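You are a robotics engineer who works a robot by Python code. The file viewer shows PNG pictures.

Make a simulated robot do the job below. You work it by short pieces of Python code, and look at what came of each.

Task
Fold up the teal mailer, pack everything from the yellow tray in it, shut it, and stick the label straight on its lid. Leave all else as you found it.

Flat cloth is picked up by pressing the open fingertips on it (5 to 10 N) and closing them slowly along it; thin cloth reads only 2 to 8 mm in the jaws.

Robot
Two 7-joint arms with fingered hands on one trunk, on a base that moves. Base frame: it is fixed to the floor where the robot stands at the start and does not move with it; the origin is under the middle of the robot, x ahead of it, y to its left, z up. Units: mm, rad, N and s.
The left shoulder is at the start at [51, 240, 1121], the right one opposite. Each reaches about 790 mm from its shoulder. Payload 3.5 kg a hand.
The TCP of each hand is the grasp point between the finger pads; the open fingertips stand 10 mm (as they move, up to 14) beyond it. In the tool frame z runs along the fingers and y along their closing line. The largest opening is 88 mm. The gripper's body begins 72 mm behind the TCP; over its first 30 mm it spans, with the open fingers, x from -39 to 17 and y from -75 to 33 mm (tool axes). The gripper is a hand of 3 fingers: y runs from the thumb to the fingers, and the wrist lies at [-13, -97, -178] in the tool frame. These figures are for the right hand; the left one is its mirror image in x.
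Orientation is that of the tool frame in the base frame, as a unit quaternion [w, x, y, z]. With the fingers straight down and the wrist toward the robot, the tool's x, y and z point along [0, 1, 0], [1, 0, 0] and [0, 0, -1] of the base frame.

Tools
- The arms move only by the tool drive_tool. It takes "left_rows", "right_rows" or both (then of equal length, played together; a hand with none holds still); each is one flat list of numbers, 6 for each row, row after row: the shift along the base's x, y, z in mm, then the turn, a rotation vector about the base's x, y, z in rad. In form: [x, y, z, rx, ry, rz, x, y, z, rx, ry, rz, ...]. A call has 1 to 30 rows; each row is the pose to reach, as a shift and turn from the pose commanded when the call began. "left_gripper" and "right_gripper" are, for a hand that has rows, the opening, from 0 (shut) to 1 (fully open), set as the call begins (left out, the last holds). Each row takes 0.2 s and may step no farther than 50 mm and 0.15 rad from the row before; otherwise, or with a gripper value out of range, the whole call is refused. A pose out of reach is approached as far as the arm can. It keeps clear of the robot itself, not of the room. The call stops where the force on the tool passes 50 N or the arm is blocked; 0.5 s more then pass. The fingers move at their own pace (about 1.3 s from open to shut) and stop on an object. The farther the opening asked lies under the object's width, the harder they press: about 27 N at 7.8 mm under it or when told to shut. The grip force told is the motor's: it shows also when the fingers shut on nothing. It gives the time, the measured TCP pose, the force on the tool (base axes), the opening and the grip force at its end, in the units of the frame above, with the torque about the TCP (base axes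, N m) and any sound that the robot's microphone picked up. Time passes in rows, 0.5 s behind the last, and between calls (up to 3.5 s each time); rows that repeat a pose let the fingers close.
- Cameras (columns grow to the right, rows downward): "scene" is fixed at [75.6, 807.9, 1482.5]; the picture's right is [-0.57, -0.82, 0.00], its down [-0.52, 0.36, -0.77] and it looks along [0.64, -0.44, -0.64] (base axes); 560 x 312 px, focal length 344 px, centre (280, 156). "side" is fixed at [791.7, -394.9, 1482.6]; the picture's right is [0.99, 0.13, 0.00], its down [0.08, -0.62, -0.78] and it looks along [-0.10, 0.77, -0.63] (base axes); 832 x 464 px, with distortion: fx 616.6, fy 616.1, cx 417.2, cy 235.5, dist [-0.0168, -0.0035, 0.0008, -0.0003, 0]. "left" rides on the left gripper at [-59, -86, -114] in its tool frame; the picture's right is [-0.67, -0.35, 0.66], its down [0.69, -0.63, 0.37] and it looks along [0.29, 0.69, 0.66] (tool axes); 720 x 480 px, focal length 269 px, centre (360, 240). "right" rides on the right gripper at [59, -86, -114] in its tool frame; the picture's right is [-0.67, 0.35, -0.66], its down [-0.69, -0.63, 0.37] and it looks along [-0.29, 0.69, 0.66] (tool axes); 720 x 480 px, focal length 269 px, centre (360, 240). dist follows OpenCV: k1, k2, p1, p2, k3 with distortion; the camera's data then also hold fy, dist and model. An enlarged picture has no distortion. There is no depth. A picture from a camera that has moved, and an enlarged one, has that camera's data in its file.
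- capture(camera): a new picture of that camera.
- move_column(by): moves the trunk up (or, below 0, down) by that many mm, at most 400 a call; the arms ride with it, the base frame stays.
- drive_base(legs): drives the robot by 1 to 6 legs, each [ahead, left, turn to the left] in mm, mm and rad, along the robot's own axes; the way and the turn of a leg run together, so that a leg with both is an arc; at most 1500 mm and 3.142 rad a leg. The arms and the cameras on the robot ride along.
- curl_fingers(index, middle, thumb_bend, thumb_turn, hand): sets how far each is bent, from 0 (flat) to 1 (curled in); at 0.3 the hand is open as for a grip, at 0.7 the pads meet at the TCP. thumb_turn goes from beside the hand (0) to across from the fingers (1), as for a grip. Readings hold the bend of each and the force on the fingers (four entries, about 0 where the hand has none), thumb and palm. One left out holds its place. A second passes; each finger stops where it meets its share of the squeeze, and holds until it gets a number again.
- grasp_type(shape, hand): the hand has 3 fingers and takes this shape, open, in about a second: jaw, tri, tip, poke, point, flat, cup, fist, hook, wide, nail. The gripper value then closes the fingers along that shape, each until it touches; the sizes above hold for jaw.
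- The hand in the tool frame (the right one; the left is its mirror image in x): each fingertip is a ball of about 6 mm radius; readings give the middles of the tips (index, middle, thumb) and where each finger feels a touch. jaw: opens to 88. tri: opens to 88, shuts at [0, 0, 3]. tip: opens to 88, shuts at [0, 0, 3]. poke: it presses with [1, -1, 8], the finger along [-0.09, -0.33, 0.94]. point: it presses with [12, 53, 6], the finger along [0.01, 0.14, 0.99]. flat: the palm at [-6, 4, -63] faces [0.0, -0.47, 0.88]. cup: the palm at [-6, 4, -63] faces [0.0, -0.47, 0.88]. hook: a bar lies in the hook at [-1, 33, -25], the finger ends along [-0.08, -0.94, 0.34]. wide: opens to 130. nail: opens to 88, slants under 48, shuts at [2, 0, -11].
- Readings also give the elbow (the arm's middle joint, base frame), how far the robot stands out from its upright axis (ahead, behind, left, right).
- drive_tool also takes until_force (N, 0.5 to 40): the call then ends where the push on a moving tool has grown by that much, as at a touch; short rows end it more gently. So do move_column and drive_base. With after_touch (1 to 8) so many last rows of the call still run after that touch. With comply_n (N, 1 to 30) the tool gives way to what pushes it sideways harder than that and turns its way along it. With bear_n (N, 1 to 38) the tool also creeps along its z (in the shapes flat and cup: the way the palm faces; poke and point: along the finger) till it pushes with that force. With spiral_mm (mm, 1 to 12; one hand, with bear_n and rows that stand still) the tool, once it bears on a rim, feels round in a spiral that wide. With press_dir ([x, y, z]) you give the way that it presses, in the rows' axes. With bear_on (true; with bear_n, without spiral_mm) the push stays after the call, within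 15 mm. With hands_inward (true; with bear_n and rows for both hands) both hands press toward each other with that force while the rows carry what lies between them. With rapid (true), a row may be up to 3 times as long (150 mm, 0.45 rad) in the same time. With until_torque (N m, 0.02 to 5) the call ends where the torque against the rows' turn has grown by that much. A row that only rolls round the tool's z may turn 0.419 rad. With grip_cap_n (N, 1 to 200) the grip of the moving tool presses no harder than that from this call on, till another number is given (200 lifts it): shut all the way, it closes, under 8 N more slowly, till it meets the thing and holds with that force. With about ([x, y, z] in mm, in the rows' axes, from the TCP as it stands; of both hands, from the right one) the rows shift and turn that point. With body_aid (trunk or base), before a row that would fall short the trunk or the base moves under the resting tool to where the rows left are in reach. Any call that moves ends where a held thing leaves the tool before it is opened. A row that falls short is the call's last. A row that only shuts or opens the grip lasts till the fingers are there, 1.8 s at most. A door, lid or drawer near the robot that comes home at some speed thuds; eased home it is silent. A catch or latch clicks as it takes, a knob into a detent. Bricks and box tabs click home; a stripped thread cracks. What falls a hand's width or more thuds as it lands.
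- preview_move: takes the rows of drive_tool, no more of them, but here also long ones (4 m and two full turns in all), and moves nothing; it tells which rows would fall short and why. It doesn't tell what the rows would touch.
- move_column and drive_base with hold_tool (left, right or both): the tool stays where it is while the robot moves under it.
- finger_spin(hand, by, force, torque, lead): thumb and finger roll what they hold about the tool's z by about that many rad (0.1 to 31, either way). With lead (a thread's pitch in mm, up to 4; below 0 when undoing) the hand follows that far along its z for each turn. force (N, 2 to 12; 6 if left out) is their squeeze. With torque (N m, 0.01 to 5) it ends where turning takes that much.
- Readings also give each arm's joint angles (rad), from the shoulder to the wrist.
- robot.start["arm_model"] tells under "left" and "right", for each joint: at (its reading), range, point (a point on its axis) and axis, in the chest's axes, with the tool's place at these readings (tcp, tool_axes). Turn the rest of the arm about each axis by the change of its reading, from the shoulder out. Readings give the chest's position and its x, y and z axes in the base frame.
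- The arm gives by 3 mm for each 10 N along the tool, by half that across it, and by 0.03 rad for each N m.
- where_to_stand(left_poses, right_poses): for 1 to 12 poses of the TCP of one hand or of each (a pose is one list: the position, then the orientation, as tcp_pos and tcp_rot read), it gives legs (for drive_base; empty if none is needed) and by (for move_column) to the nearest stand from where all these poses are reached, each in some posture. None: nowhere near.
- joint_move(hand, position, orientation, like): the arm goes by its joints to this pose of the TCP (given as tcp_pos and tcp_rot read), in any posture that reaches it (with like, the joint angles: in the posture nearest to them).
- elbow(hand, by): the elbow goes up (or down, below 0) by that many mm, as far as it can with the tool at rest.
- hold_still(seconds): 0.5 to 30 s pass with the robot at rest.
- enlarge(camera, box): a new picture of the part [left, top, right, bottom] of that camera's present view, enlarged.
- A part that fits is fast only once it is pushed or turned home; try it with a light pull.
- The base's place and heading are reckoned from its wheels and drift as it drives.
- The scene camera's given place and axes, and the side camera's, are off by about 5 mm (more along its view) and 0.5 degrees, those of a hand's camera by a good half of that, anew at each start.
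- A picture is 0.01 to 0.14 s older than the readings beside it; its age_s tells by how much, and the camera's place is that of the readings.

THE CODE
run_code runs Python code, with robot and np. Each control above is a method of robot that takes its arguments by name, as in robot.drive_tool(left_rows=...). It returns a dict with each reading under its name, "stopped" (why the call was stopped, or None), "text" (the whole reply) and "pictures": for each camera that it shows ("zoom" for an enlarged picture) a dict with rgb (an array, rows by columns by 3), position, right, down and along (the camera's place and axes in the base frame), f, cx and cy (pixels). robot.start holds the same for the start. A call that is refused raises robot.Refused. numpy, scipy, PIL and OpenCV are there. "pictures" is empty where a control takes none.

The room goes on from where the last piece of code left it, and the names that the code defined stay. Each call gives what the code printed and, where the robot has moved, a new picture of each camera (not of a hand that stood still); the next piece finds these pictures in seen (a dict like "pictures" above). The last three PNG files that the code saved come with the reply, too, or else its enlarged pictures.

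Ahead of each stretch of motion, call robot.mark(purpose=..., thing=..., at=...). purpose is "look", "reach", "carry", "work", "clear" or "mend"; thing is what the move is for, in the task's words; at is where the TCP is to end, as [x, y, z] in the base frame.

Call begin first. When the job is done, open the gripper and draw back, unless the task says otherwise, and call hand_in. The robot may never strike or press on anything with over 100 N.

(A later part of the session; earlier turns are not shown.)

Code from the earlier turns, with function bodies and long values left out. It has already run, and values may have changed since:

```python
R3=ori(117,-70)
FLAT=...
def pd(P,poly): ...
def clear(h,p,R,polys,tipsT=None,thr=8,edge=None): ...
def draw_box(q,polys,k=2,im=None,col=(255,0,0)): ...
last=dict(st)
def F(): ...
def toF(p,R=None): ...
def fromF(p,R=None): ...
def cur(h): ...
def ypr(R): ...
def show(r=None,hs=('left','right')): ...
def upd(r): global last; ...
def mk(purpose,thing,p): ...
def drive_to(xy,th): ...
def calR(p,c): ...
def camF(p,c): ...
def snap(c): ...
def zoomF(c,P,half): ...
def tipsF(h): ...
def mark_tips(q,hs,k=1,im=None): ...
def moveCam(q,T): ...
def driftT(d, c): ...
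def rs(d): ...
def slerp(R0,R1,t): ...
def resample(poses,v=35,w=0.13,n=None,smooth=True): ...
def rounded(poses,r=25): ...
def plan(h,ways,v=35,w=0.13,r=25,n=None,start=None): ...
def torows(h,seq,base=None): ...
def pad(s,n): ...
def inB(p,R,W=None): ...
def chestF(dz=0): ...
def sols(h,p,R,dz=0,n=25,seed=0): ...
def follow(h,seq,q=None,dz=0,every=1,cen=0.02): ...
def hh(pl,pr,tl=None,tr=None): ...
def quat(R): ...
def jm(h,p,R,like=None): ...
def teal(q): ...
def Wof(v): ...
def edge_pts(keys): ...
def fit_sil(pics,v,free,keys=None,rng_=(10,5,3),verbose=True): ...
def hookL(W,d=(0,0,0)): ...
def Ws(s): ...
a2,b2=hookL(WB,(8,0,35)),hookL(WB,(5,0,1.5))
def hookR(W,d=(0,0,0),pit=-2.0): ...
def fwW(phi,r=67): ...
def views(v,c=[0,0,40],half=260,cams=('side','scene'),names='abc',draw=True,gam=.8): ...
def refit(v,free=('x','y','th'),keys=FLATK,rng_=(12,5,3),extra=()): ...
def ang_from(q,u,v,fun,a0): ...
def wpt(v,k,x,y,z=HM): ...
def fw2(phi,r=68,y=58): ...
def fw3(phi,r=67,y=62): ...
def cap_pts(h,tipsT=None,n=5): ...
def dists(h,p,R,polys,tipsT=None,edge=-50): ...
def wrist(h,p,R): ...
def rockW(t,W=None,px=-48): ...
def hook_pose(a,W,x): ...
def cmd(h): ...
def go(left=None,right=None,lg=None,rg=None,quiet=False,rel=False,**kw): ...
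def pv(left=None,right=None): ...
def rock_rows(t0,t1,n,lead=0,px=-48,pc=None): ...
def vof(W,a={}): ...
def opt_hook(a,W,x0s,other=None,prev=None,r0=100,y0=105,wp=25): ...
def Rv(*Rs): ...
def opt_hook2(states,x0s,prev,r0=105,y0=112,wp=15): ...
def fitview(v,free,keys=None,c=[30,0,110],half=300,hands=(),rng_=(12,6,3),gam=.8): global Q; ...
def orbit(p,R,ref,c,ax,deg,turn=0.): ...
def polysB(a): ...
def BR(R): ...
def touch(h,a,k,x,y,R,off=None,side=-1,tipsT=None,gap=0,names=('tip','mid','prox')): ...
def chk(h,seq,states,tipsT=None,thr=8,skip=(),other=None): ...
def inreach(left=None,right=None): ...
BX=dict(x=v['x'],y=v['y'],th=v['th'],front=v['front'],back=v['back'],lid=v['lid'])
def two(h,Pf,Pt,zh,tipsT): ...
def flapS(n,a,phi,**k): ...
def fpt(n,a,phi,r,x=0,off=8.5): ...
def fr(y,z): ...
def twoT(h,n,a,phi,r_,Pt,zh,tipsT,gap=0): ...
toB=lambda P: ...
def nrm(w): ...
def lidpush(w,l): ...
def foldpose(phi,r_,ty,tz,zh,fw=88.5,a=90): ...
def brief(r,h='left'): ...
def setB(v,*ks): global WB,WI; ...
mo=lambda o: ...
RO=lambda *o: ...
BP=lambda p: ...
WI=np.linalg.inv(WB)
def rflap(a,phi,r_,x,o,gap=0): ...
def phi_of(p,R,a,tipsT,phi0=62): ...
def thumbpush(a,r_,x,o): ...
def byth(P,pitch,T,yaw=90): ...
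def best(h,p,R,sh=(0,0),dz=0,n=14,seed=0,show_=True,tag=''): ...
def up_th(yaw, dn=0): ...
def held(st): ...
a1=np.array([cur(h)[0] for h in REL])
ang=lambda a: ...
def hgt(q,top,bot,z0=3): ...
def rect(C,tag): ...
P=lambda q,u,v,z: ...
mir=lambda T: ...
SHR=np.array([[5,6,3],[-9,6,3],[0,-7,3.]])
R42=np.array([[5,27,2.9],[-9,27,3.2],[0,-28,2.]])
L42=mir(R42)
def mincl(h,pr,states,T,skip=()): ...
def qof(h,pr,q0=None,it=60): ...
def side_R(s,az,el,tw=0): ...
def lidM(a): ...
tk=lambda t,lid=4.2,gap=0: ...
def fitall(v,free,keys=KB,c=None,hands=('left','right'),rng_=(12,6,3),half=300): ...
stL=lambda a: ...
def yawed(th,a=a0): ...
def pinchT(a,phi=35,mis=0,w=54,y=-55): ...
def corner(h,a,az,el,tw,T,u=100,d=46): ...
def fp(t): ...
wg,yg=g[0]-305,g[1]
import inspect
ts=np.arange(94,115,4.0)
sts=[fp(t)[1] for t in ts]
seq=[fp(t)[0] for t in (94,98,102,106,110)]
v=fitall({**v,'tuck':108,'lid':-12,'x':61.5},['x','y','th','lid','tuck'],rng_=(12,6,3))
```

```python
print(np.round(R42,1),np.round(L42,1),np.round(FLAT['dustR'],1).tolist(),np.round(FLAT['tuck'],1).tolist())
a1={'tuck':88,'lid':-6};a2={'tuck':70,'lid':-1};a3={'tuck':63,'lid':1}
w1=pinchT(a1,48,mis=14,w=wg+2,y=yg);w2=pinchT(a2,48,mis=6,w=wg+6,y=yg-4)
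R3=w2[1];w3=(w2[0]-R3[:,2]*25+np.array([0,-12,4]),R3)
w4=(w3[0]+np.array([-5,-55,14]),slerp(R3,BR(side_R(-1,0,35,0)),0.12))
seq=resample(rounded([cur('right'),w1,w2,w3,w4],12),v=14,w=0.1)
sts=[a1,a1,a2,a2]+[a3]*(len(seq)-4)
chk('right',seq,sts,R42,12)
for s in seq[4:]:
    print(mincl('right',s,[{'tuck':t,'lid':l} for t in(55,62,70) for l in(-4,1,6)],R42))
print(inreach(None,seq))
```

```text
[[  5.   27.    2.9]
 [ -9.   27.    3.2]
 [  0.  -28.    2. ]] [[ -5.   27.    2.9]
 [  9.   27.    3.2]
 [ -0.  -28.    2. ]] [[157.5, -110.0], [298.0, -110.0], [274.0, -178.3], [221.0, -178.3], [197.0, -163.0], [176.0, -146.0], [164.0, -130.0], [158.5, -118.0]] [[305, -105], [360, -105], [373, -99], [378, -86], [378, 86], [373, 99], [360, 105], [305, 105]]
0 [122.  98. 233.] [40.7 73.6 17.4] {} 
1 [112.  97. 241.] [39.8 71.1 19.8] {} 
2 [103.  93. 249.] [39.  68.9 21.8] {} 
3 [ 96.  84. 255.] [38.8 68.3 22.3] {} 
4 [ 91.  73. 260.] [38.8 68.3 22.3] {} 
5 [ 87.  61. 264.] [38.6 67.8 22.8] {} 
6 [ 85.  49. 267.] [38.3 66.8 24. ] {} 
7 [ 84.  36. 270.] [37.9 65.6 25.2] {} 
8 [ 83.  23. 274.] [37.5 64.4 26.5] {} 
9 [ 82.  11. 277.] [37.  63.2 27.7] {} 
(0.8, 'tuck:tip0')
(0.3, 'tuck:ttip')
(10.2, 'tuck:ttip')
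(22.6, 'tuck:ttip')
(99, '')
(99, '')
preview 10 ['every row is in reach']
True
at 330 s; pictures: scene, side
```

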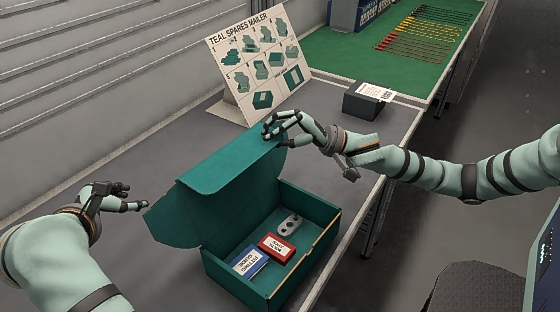

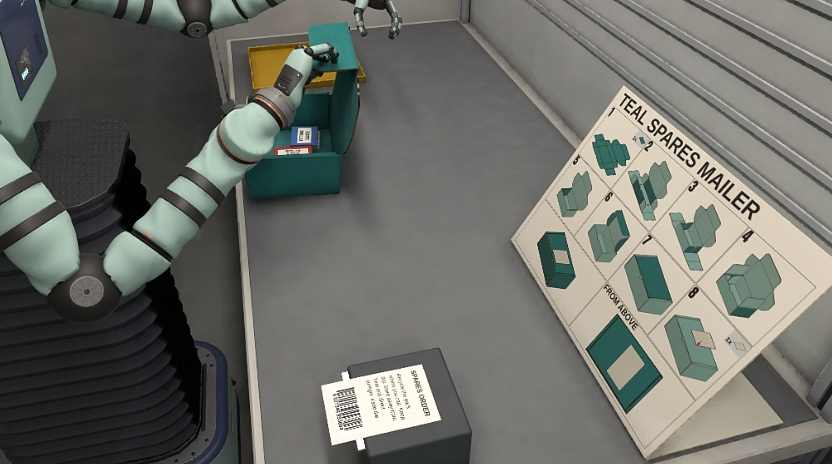

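```python
mk('clear','tuck flap of the teal mailer',seq[-1][0])
r=go(right=seq,rg=0.335,grip_cap_n=200)
v=fitall({**v,'tuck':65,'lid':0,'x':61.5},['x','y','th','lid','tuck'],rng_=(24,12,6,3))
v=fitall(v,['x','y','th','lid','tuck','dustL','dustR','back'],rng_=(6,3))
```

```text
rows 10 []
t 333.0 stopped: None {}
  left tcp [263.3 315.7 183.9] ypr [  0.1  -5.8 -54.7] F [-0.1 -0.2 -0.4] w 41.8 gf 0.2 ff [0.0, 0.0, 0.0, 0.0, 0.0, 0.0] q [ 1.    0.47 -0.03  1.1   1.62 -1.44  0.85]
     tips [[(290.0), (307.3), (184.4)], [(289.6), (316.1), (173.3)], [(235.4), (315.4), (183.6)]]
  right tcp [ 82.4  11.  277.2] ypr [37.1 62.9 27.6] F [-0.2 -0.6  0.2] w 43.7 gf 0.0 ff [0.1, 0.0, 0.1, 0.0, 0.0, 0.0] q [ 0.36  0.93 -0.19  2.29  0.48 -0.47  1.29]
     tips [[(99.2), (15.4), (300.3)], [(105.4), (5.1), (294.4)], [(66.3), (14.2), (254.4)]]
{'x': 63.42, 'y': 176.13, 'th': -5.15, 'lid': -1.32, 'tuck': 55.86} med 1.04 {'floor': 44, 'outR': 56, 'outL': 54, 'back': 37, 'lid': 102, 'tuck': 147, 'dustL': 112, 'dustR': 84, 'front': 59}
{'x': 62.37, 'y': 176.4, 'th': -5.0, 'lid': 1.61, 'tuck': 55.06, 'dustL': -13.96, 'dustR': 2.88, 'back': 84.09} med 0.85 {'floor': 42, 'outR': 57, 'outL': 52, 'back': 41, 'lid': 112, 'tuck': 148, 'dustL': 112, 'dustR': 85, 'front': 62}
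at 333 s; pictures: scene, right, side, a.png, b.png, c.png
```

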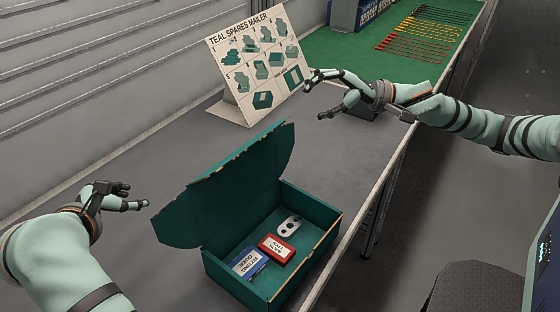

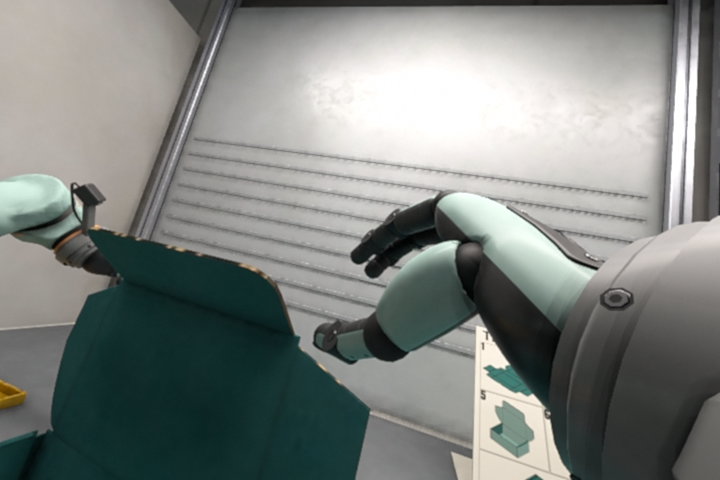

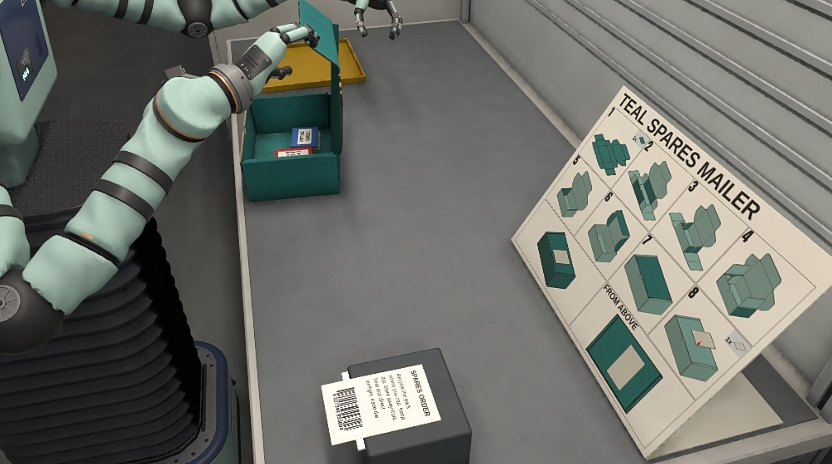

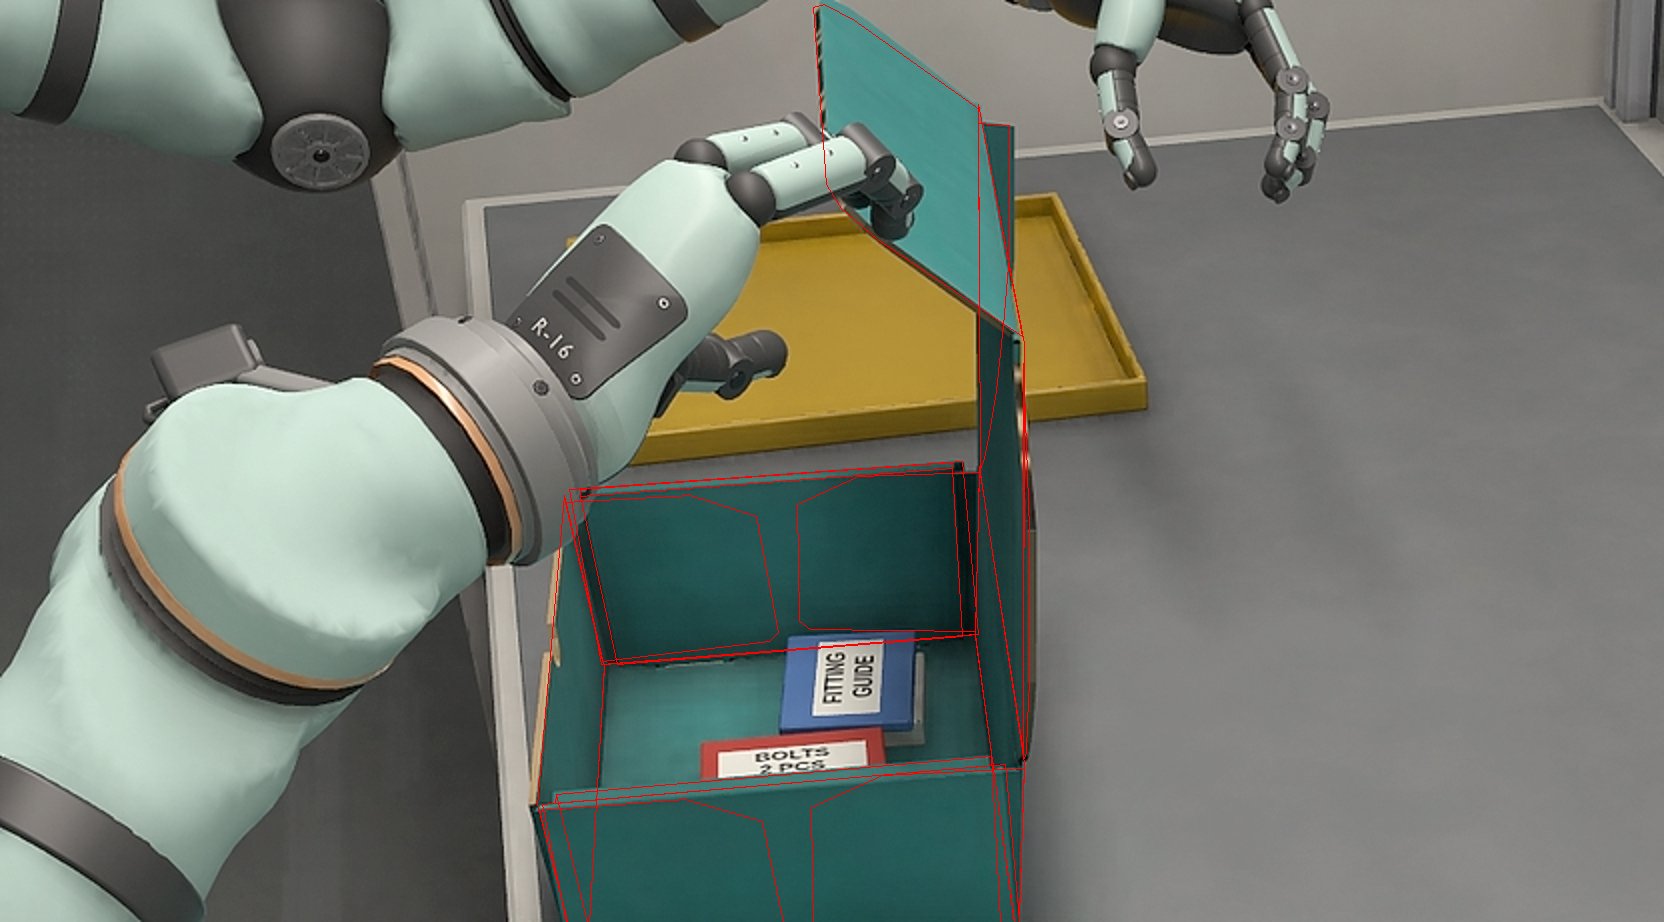

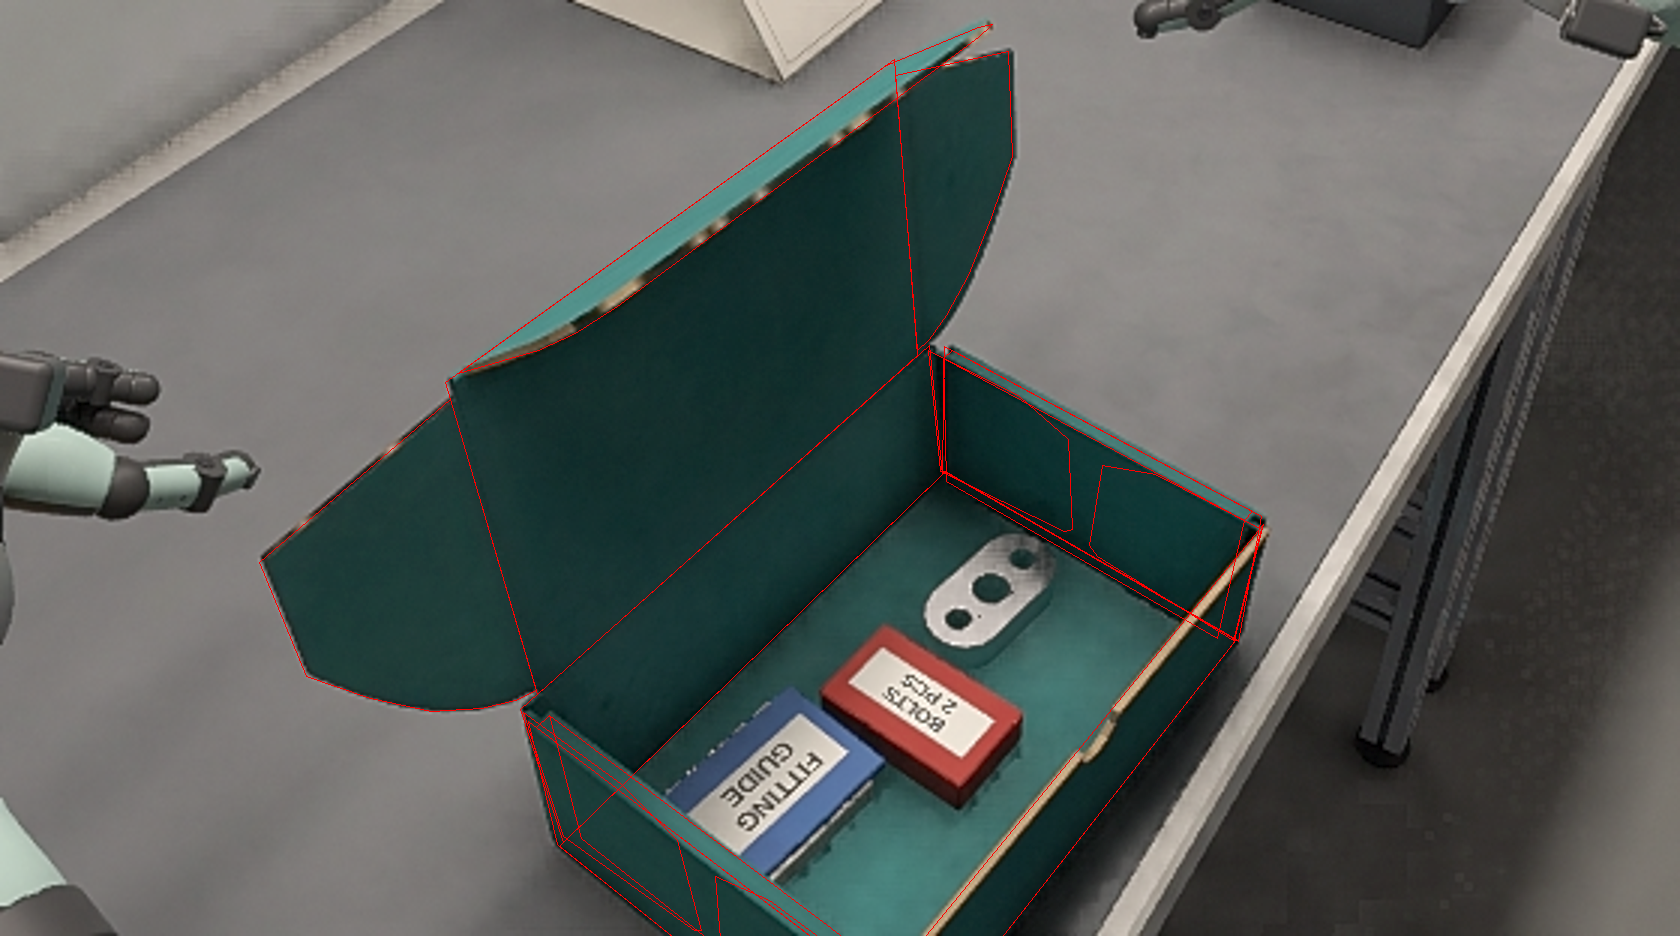

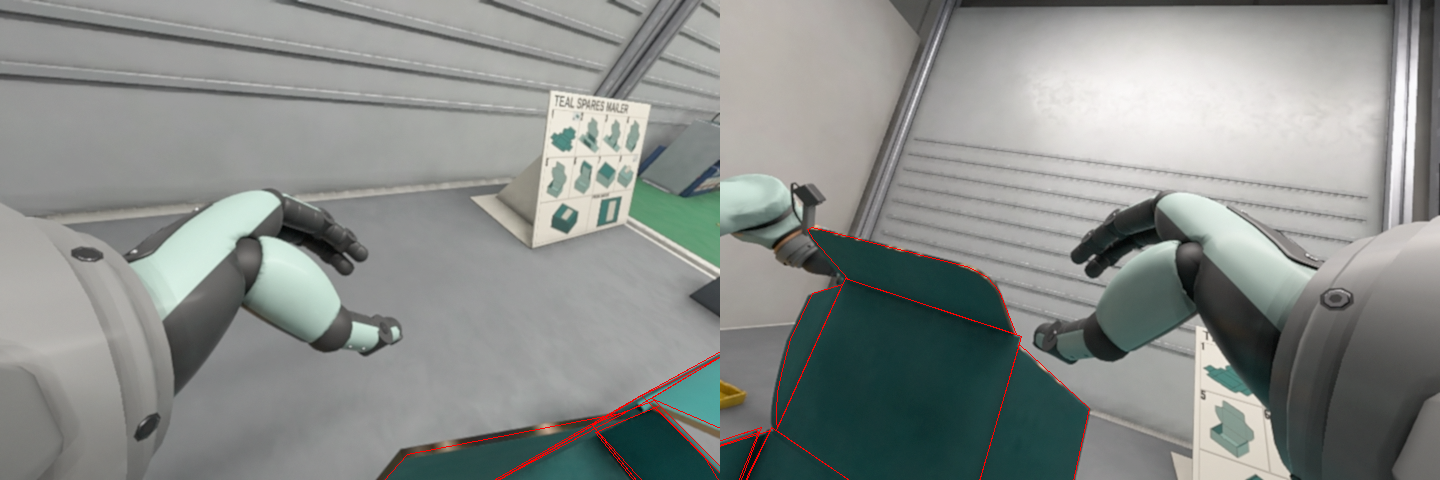

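```python
v.update(x=61.9,y=176.2,th=-5.0,back=85.5,lid=0.0);setB(v,'lid','tuck','dustL','dustR','back')
print(BX)
TT={'left':L42,'right':R42}
def sweep(h,angs,u=115,d=45):
    n='dustL' if h=='left' else 'dustR';out=[];st=[]
    for t in angs:
        f=np.clip(t/97,0,1);a={'dustL':t,'dustR':t,'back':85.5+2*min(1,max(0,t/30)),'lid':1.5*min(1,max(0,t/30))}
        out.append(corner(h,a,-15*f,35-5*f,0,TT[h],u,d));st.append(a)
    return out,st
for h in('left','right'):
    s,st=sweep(h,[0,20,40,60,80,97]);print(h);chk(h,s,st,TT[h],12,other=(np.array([0,-900 if h=='left' else 900,0.]),np.eye(3)))
    for p,R in s: print('    ',[inB(p+R@t).round().tolist() for t in TT[h]])
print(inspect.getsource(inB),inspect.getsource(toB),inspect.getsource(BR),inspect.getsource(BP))
```

```text
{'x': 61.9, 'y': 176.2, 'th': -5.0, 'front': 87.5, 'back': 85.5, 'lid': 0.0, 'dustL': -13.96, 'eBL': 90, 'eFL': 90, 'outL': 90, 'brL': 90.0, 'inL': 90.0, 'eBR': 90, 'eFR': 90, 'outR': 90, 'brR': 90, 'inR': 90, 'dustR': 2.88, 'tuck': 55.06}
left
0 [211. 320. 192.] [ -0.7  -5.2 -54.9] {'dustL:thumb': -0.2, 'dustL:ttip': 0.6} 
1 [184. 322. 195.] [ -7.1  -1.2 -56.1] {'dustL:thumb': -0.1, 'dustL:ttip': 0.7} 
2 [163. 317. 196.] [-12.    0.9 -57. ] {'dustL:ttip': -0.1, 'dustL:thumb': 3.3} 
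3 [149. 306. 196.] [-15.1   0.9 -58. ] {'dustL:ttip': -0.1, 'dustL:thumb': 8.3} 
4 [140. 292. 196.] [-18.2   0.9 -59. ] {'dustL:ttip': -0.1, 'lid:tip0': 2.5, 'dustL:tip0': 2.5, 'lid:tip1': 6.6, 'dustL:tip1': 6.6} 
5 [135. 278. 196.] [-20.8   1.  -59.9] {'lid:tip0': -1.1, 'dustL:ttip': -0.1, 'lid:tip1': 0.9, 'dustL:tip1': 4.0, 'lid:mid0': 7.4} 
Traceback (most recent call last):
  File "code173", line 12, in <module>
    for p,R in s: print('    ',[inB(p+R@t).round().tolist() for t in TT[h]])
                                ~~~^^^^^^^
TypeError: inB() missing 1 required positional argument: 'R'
at 333 s; pictures: none, as the robot has not moved
```

```python
def tipsB(h,pr,T=None): return np.array([(WI@np.r_[pr[0]+pr[1]@t,1])[:3] for t in (TT[h] if T is None else T)])
FAR={'left':(np.array([0,-900,0.]),np.eye(3)),'right':(np.array([0,900,0.]),np.eye(3))}
for h in('left','right'):
    s,st=sweep(h,[0,20,40,60,80,97]);print(h);chk(h,s,st,TT[h],12,other=FAR[h])
    for pr in s: print('    ',tipsB(h,pr).round().tolist())
```

```text
left
0 [211. 320. 192.] [ -0.7  -5.2 -54.9] {'dustL:thumb': -0.2, 'dustL:ttip': 0.6} 
1 [184. 322. 195.] [ -7.1  -1.2 -56.1] {'dustL:thumb': -0.1, 'dustL:ttip': 0.7} 
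2 [163. 317. 196.] [-12.    0.9 -57. ] {'dustL:ttip': -0.1, 'dustL:thumb': 3.3} 
3 [149. 306. 196.] [-15.1   0.9 -58. ] {'dustL:ttip': -0.1, 'dustL:thumb': 8.3} 
4 [140. 292. 196.] [-18.2   0.9 -59. ] {'dustL:ttip': -0.1, 'lid:tip0': 2.5, 'dustL:tip0': 2.5, 'lid:tip1': 6.6, 'dustL:tip1': 6.6} 
5 [135. 278. 196.] [-20.8   1.  -59.9] {'lid:tip0': -1.1, 'dustL:ttip': -0.1, 'lid:tip1': 0.9, 'dustL:tip1': 4.0, 'lid:mid0': 7.4} 
     [[163.0, 151.0, 193.0], [163.0, 159.0, 182.0], [108.0, 155.0, 193.0]]
     [[135.0, 149.0, 197.0], [135.0, 157.0, 186.0], [80.0, 156.0, 194.0]]
     [[114.0, 141.0, 199.0], [115.0, 148.0, 187.0], [60.0, 150.0, 195.0]]
     [[101.0, 128.0, 199.0], [103.0, 135.0, 187.0], [48.0, 140.0, 195.0]]
     [[93.0, 111.0, 199.0], [94.0, 118.0, 187.0], [40.0, 126.0, 195.0]]
     [[89.0, 96.0, 199.0], [91.0, 102.0, 187.0], [37.0, 113.0, 195.0]]
right
0 [184.   8. 192.] [-9.3 -5.2 54.9] {'dustR:thumb': -0.2, 'dustR:ttip': 0.6} 
1 [156.  11. 195.] [-2.9 -1.2 56.1] {'dustR:thumb': -0.1, 'dustR:ttip': 0.7} 
2 [137.  21. 196.] [ 2.   0.9 57. ] {'dustR:ttip': -0.1, 'dustR:thumb': 3.3} 
3 [125.  33. 196.] [ 5.1  0.9 58. ] {'dustR:ttip': -0.1, 'dustR:thumb': 8.3} 
4 [118.  49. 196.] [ 8.2  0.9 59. ] {'dustR:ttip': -0.1, 'lid:tip0': 2.5, 'dustR:tip0': 2.5, 'lid:tip1': 6.6, 'dustR:tip1': 6.6} 
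5 [116.  64. 196.] [10.8  1.  59.9] {'lid:tip0': -1.1, 'dustR:ttip': -0.1, 'lid:tip1': 0.9, 'dustR:tip1': 4.0, 'lid:mid0': 7.4} 
     [[163.0, -151.0, 193.0], [163.0, -159.0, 182.0], [108.0, -155.0, 193.0]]
     [[135.0, -149.0, 197.0], [135.0, -157.0, 186.0], [80.0, -156.0, 194.0]]
     [[114.0, -141.0, 199.0], [115.0, -148.0, 187.0], [60.0, -150.0, 195.0]]
     [[101.0, -128.0, 199.0], [103.0, -135.0, 187.0], [48.0, -140.0, 195.0]]
     [[93.0, -111.0, 199.0], [94.0, -118.0, 187.0], [40.0, -126.0, 195.0]]
     [[89.0, -96.0, 199.0], [91.0, -102.0, 187.0], [37.0, -113.0, 195.0]]
at 333 s; pictures: none, as the robot has not moved
```

```python
def sw(h,t,u=115):
    f=np.clip(t/97,0,1);g=min(1,max(0,t/30));a={'dustL':t,'dustR':t,'back':85.5+2*g,'lid':1.5*g}
    d=np.interp(t,[0,50,70,88,100],[45,43,40,40,43])
    return corner(h,a,-15*f,35-5*f,0,TT[h],u,d),a
angs=[0,14,28,42,56,70,82,92,100]
SL=[sw('left',t)[0] for t in angs];SR=[sw('right',t)[0] for t in angs];ST=[sw('left',t)[1] for t in angs]
R0=cur('right')[1];pe,Re=sw('right',-10)[0]
ways=[(np.array([150,-8,288]),slerp(R0,Re,.5)),(np.array([208,-2,255]),slerp(R0,Re,.9)),(pe+[6,0,0],Re)]
tr=plan('right',ways,v=32,w=0.13,r=35)
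pl,Rl=sw('left',-14)[0]
tl=plan('left',[(pl+[8,0,0],Rl)],n=len(tr))
print(len(tr));chk('right',tr,[{}]*len(tr),R42,30,other=FAR['right']);chk('left',tl[-2:],[{}]*2,L42,30,other=FAR['left'])
chk('left',SL,ST,L42,8,other=FAR['left'])
follow('right',tr+SR,every=3);follow('left',tl+SL,every=3)
print(inreach(tl+SL,tr+SR))
```

```text
9
0 [ 99.   6. 280.] [34.7 57.4 32.7] {} 
1 [116.   1. 283.] [31.5 51.3 37.5] {} 
2 [133.  -3. 284.] [27.4 44.4 42. ] {} 
3 [151.  -5. 283.] [22.3 36.6 46.1] {} 
4 [168.  -6. 277.] [16.  27.7 49.6] {} 
5 [186.  -4. 267.] [ 8.5 17.6 52.3] {} 
6 [201.  -1. 249.] [-0.1  6.4 54.1] {} 
7 [203.   5. 220.] [-5.8 -0.9 54.7] {} 
8 [200.  11. 191.] [-9.3 -5.2 54.9] {'dustR:thumb': 17.9, 'dustR:ttip': 18.7} 
0 [236. 314. 190.] [ -0.6  -5.3 -54.9] {'dustL:thumb': 10.7, 'dustL:ttip': 12.0, 'dustL:thenar': 25.7} 
1 [232. 313. 191.] [ -0.7  -5.2 -54.9] {'dustL:thumb': 7.6, 'dustL:ttip': 8.8, 'dustL:thenar': 24.2} 
0 [211. 320. 192.] [ -0.7  -5.2 -54.9] {'dustL:thumb': -0.2, 'dustL:ttip': 0.6} 
1 [192. 322. 194.] [ -5.2  -2.4 -55.7] {'dustL:thumb': -0.0, 'dustL:ttip': 0.8} 
2 [173. 319. 196.] [ -9.7   0.5 -56.4] {'dustL:thumb': -0.1, 'dustL:ttip': -0.1} 
3 [162. 314. 196.] [-12.3   0.9 -57.1] {'dustL:ttip': -0.1, 'dustL:thumb': 3.8} 
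4 [154. 307. 196.] [-14.4   0.9 -57.8] {'dustL:ttip': -0.1, 'dustL:thumb': 7.4} 
5 [148. 297. 196.] [-16.6   0.9 -58.5] {'dustL:ttip': -0.1} 
6 [144. 289. 196.] [-18.5   1.  -59.1] {'dustL:ttip': -0.1, 'lid:tip0': 6.8, 'dustL:tip0': 6.8} 
7 [140. 282. 196.] [-20.1   1.  -59.6] {'dustL:ttip': -0.1, 'lid:tip0': 3.5, 'lid:tip1': 5.5, 'dustL:tip1': 5.9, 'dustL:tip0': 7.1} 
8 [137. 275. 196.] [-20.8   1.  -59.9] {'dustL:ttip': -0.1, 'lid:tip0': 0.7, 'lid:tip1': 2.8, 'dustL:tip1': 6.8} 
   0 [ 0.45  0.97 -0.22  2.23  0.66 -0.56  1.31] m 0.28 err 0 elb [-248. -304.  169.]
   3 [ 0.73  1.09 -0.35  1.99  1.19 -0.71  1.33] m 0.52 err 0 elb [-200. -310.  231.]
   6 [ 0.95  1.   -0.52  1.64  1.62 -0.91  1.25] m 0.87 err 0 elb [-152. -280.  250.]
   9 [ 0.83  0.92 -0.47  1.66  1.59 -0.97  1.28] m 0.85 err 0 elb [-162. -273.  212.]
   12 [ 0.71  0.93 -0.38  1.82  1.64 -0.96  1.19] m 0.69 err 0 elb [-188. -282.  192.]
   15 [ 0.7   0.83 -0.34  1.81  1.72 -1.04  1.11] m 0.7 err 0 elb [-180. -262.  173.]
   17 [ 0.7   0.76 -0.32  1.8   1.73 -1.1   1.1 ] m 0.71 err 0 elb [-175. -248.  162.]
   0 [ 0.99  0.47 -0.01  1.1   1.62 -1.45  0.85] m 0.87 err 0 elb [-90. 493. 188.]
   3 [ 0.96  0.48 -0.02  1.18  1.62 -1.46  0.9 ] m 0.88 err 0 elb [-96. 499. 180.]
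   6 [ 0.93  0.5  -0.04  1.25  1.63 -1.46  0.94] m 0.9 err 0 elb [-102.  506.  175.]
   9 [ 0.84  0.56 -0.06  1.41  1.67 -1.46  1.02] m 0.96 err 0 elb [-121.  529.  164.]
   12 [ 0.73  0.61 -0.06  1.59  1.8  -1.44  0.98] m 0.93 err 0 elb [-148.  550.  147.]
   15 [ 0.74  0.58 -0.09  1.59  1.89 -1.47  0.94] m 0.92 err 0 elb [-146.  541.  143.]
   17 [ 0.74  0.56 -0.1   1.59  1.91 -1.48  0.94] m 0.92 err 0 elb [-143.  535.  141.]
preview 18 ['every row is in reach']
True
at 333 s; pictures: scene, side
```

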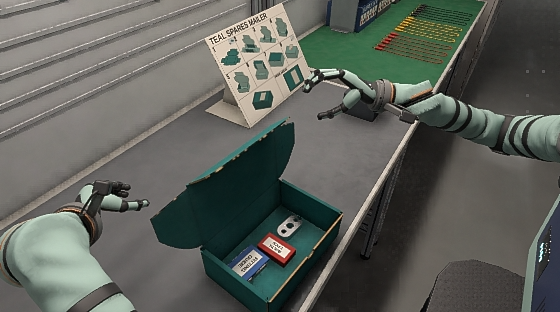

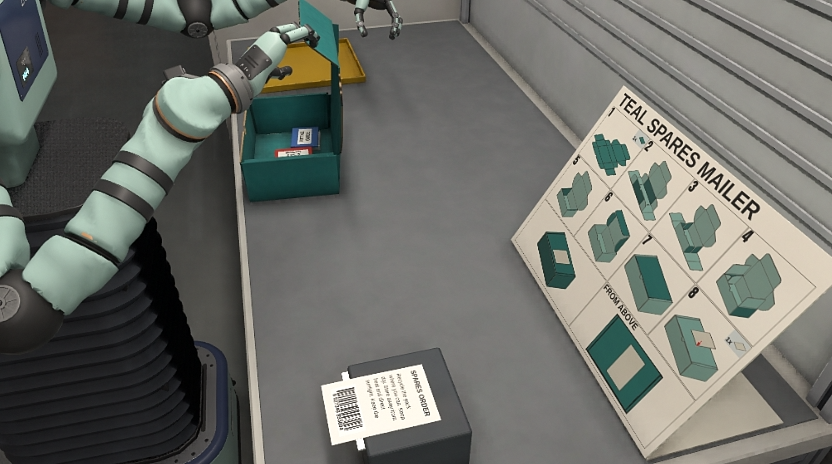

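```python
mk('reach','dust flaps of the teal mailer',tr[-1][0])
r=go(left=tl,right=tr,quiet=True)
if not r['stopped']:
    mk('work','dust flaps of the teal mailer',SR[3][0])
    r=go(left=SL[:4],right=SR[:4])
v=fitall({**v,'dustL':40,'dustR':40,'lid':3},['x','y','th','lid','tuck','dustL','dustR'],rng_=(24,12,6,3))
```

```text
rows 9 []
rows 4 ['left_touch: [-, -, [1.1, -41.3, -14.6]]', 'right_touch: [-, -, [-2.4, -40.7, -10.6]]']
t 336.7 stopped: None {}
  left tcp [161.4 312.5 196.8] ypr [-12.3   0.7 -57.2] F [0.3 0.1 0.8] w 41.2 gf 0.1 ff [0.0, 0.0, 0.1, 0.1, 0.6, 0.1] q [ 0.73  0.54  0.    1.6   1.78 -1.53  1.02]
     tips [[(186.8), (301.1), (199.3)], [(188.1), (309.2), (187.8)], [(134.9), (316.0), (194.5)]]
  right tcp [136.5  23.6 195.5] ypr [ 2.4  1.  57.2] F [-0.8 -0.3  0.2] w 43.4 gf 0.0 ff [0.0, 0.0, 0.0, 0.0, 0.8, 0.0] q [ 0.87  1.17 -0.71  1.84  1.72 -0.63  1.14]
     tips [[(164.6), (29.9), (198.0)], [(164.6), (21.7), (187.4)], [(108.5), (24.8), (194.3)]]
{'x': 60.8, 'y': 178.79, 'th': -5.21, 'lid': 14.58, 'tuck': 62.74, 'dustL': 34.61, 'dustR': 13.4} med 1.65 {'floor': 72, 'outR': 87, 'outL': 48, 'back': 31, 'tuck': 75, 'dustL': 34, 'dustR': 44, 'front': 29, 'lid': 24}
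at 337 s; pictures: scene, right, left, side, a.png, b.png, c.png
```

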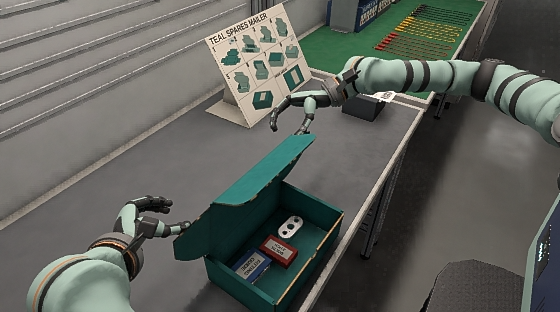

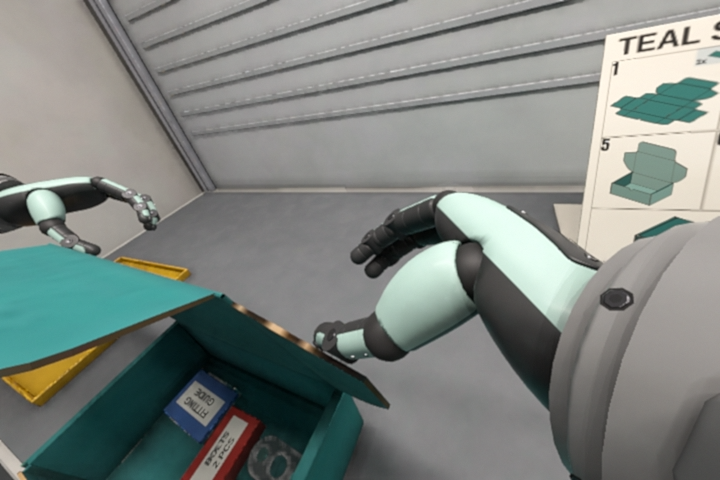

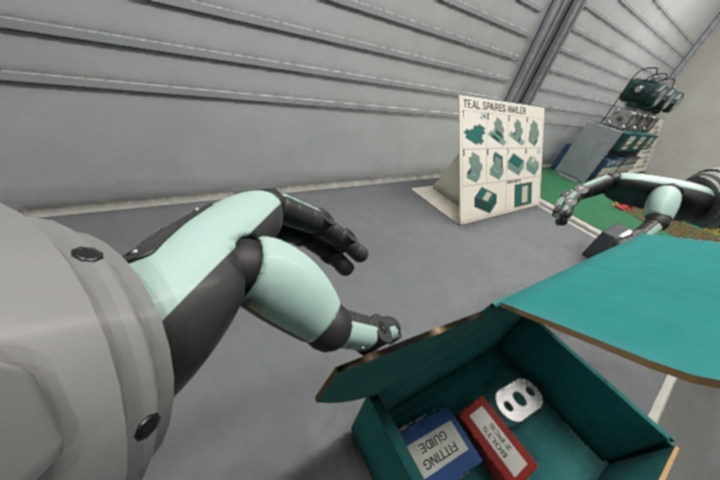

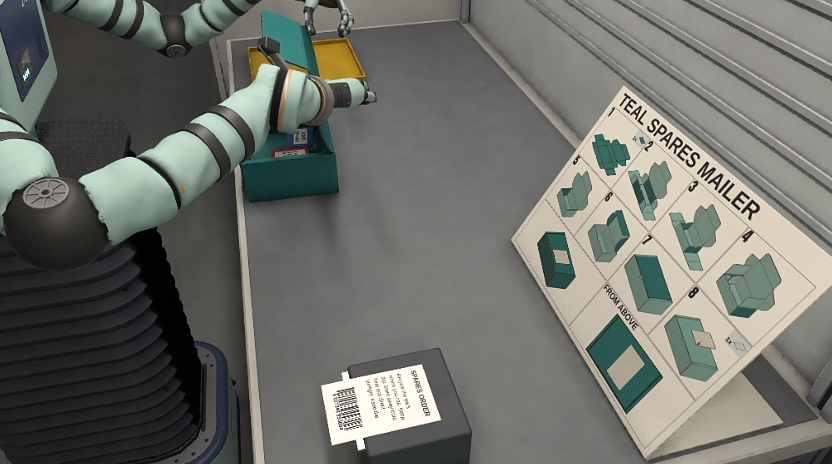

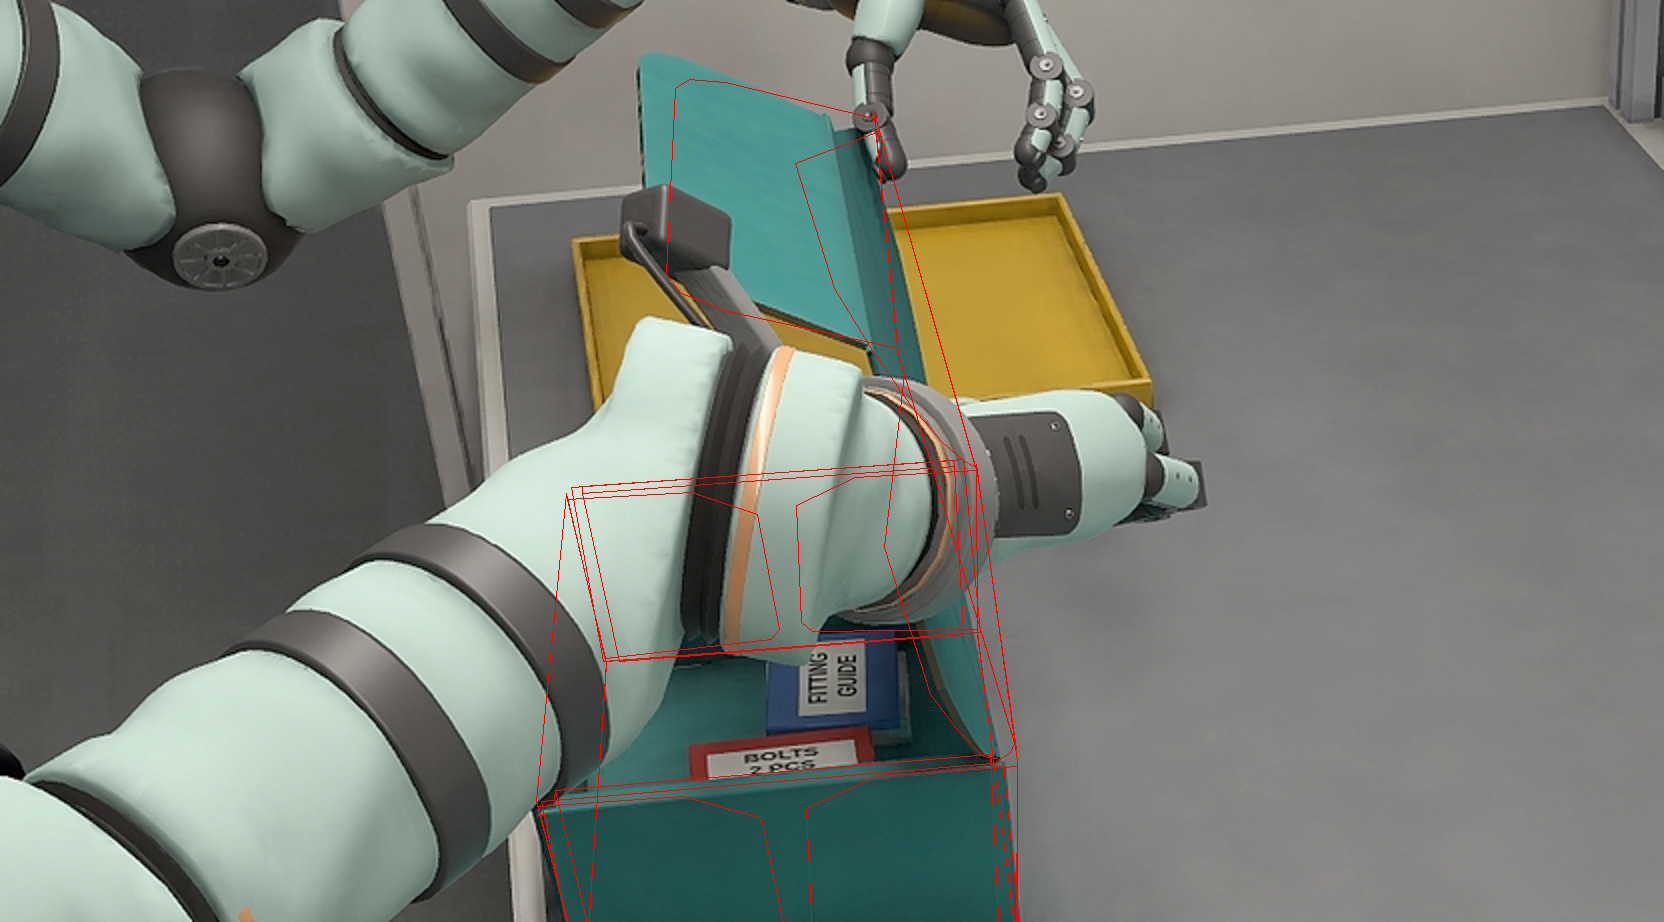

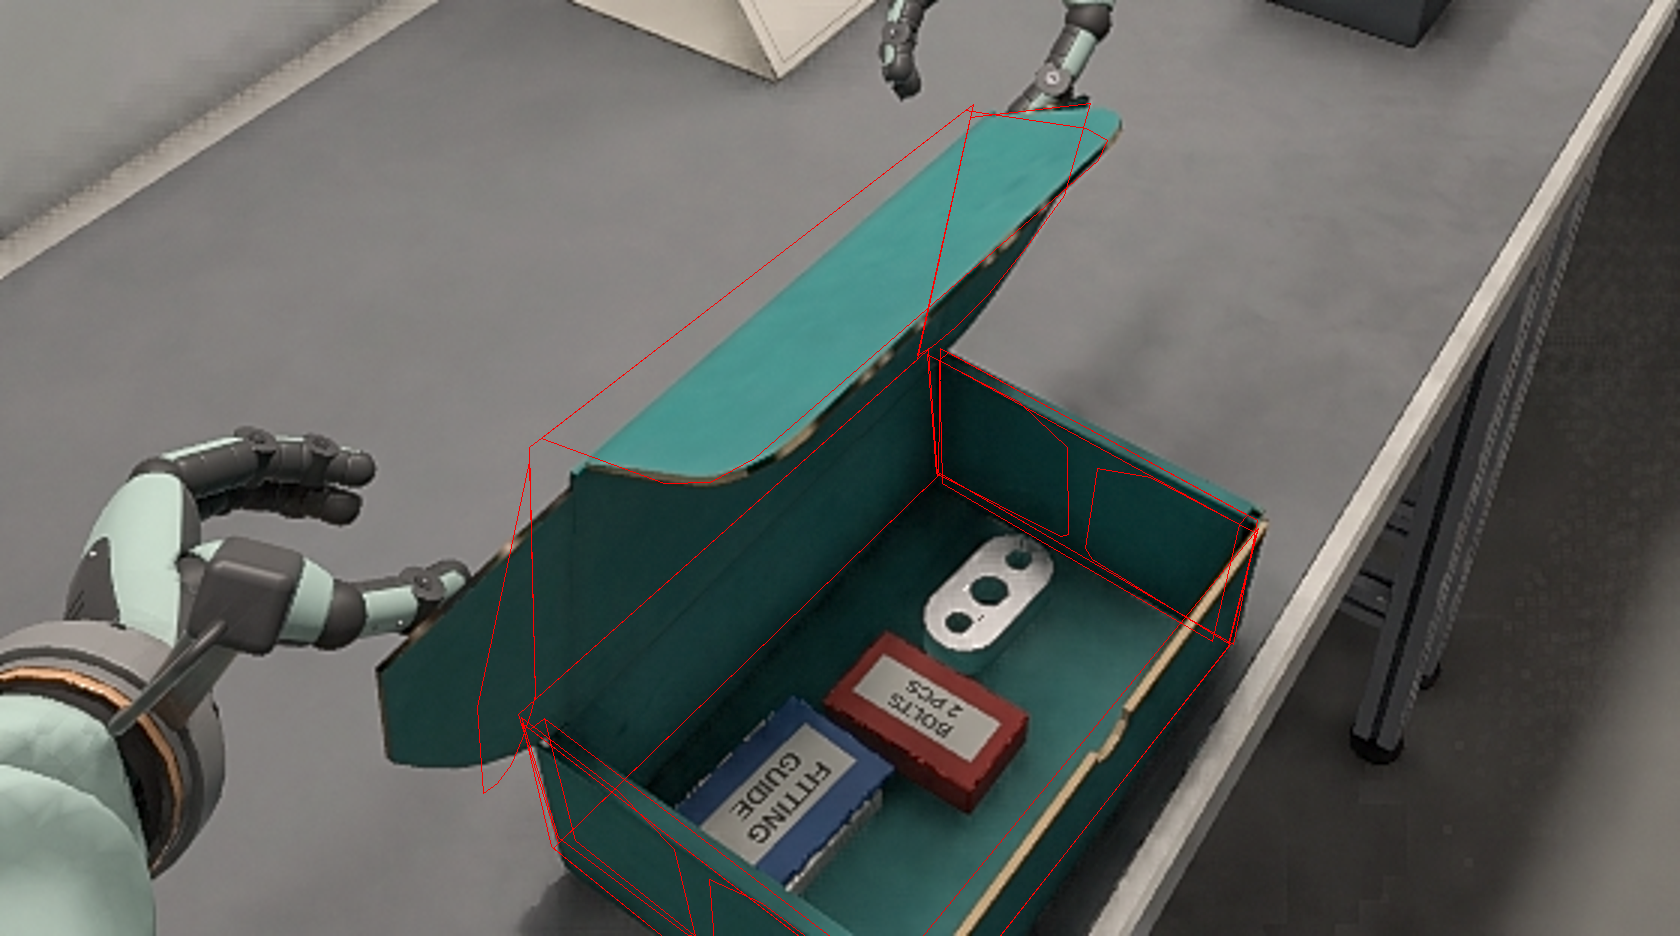

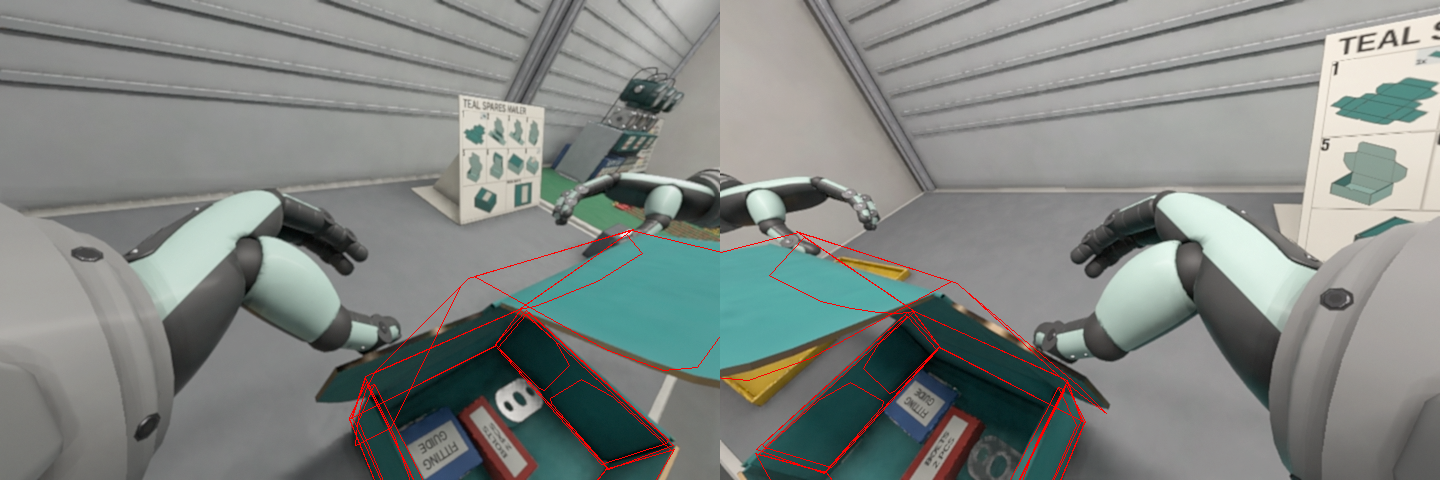

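```python
v=fitall({**v,'x':59,'y':176,'th':-3,'dustL':-3,'dustR':10,'lid':17,'back':88,'tuck':56},['x','y','th','lid','tuck','dustL','dustR'],rng_=(24,12,6,3))
v=fitall(v,['x','y','th','lid','tuck','dustL','dustR','back'],rng_=(6,3))
r=upd(robot.hold_still(seconds=0.5)) if False else None
print(last['left_finger forces'],last['right_finger forces'],last['left_ft_torque'],last['right_ft_torque'])
```

```text
{'x': 56.0, 'y': 177.55, 'th': -2.82, 'lid': 13.48, 'tuck': 52.79, 'dustL': -4.5, 'dustR': 7.98} med 1.15 {'floor': 54, 'outR': 92, 'outL': 64, 'back': 60, 'lid': 138, 'tuck': 183, 'dustL': 83, 'dustR': 49, 'front': 47}
{'x': 56.09, 'y': 177.48, 'th': -2.76, 'lid': 11.54, 'tuck': 53.61, 'dustL': -5.62, 'dustR': 8.05, 'back': 89.33} med 0.97 {'floor': 54, 'outR': 91, 'outL': 64, 'back': 59, 'lid': 148, 'tuck': 183, 'dustL': 93, 'dustR': 52, 'front': 46}
[0.0, 0.0, 0.1, 0.1, 0.6, 0.1] [0.0, 0.0, 0.0, 0.0, 0.8, 0.0] [-0.01, 0.03, -0.05] [-0.04, 0.03, 0.03]
at 337 s; pictures: a.png, b.png, c.png
```

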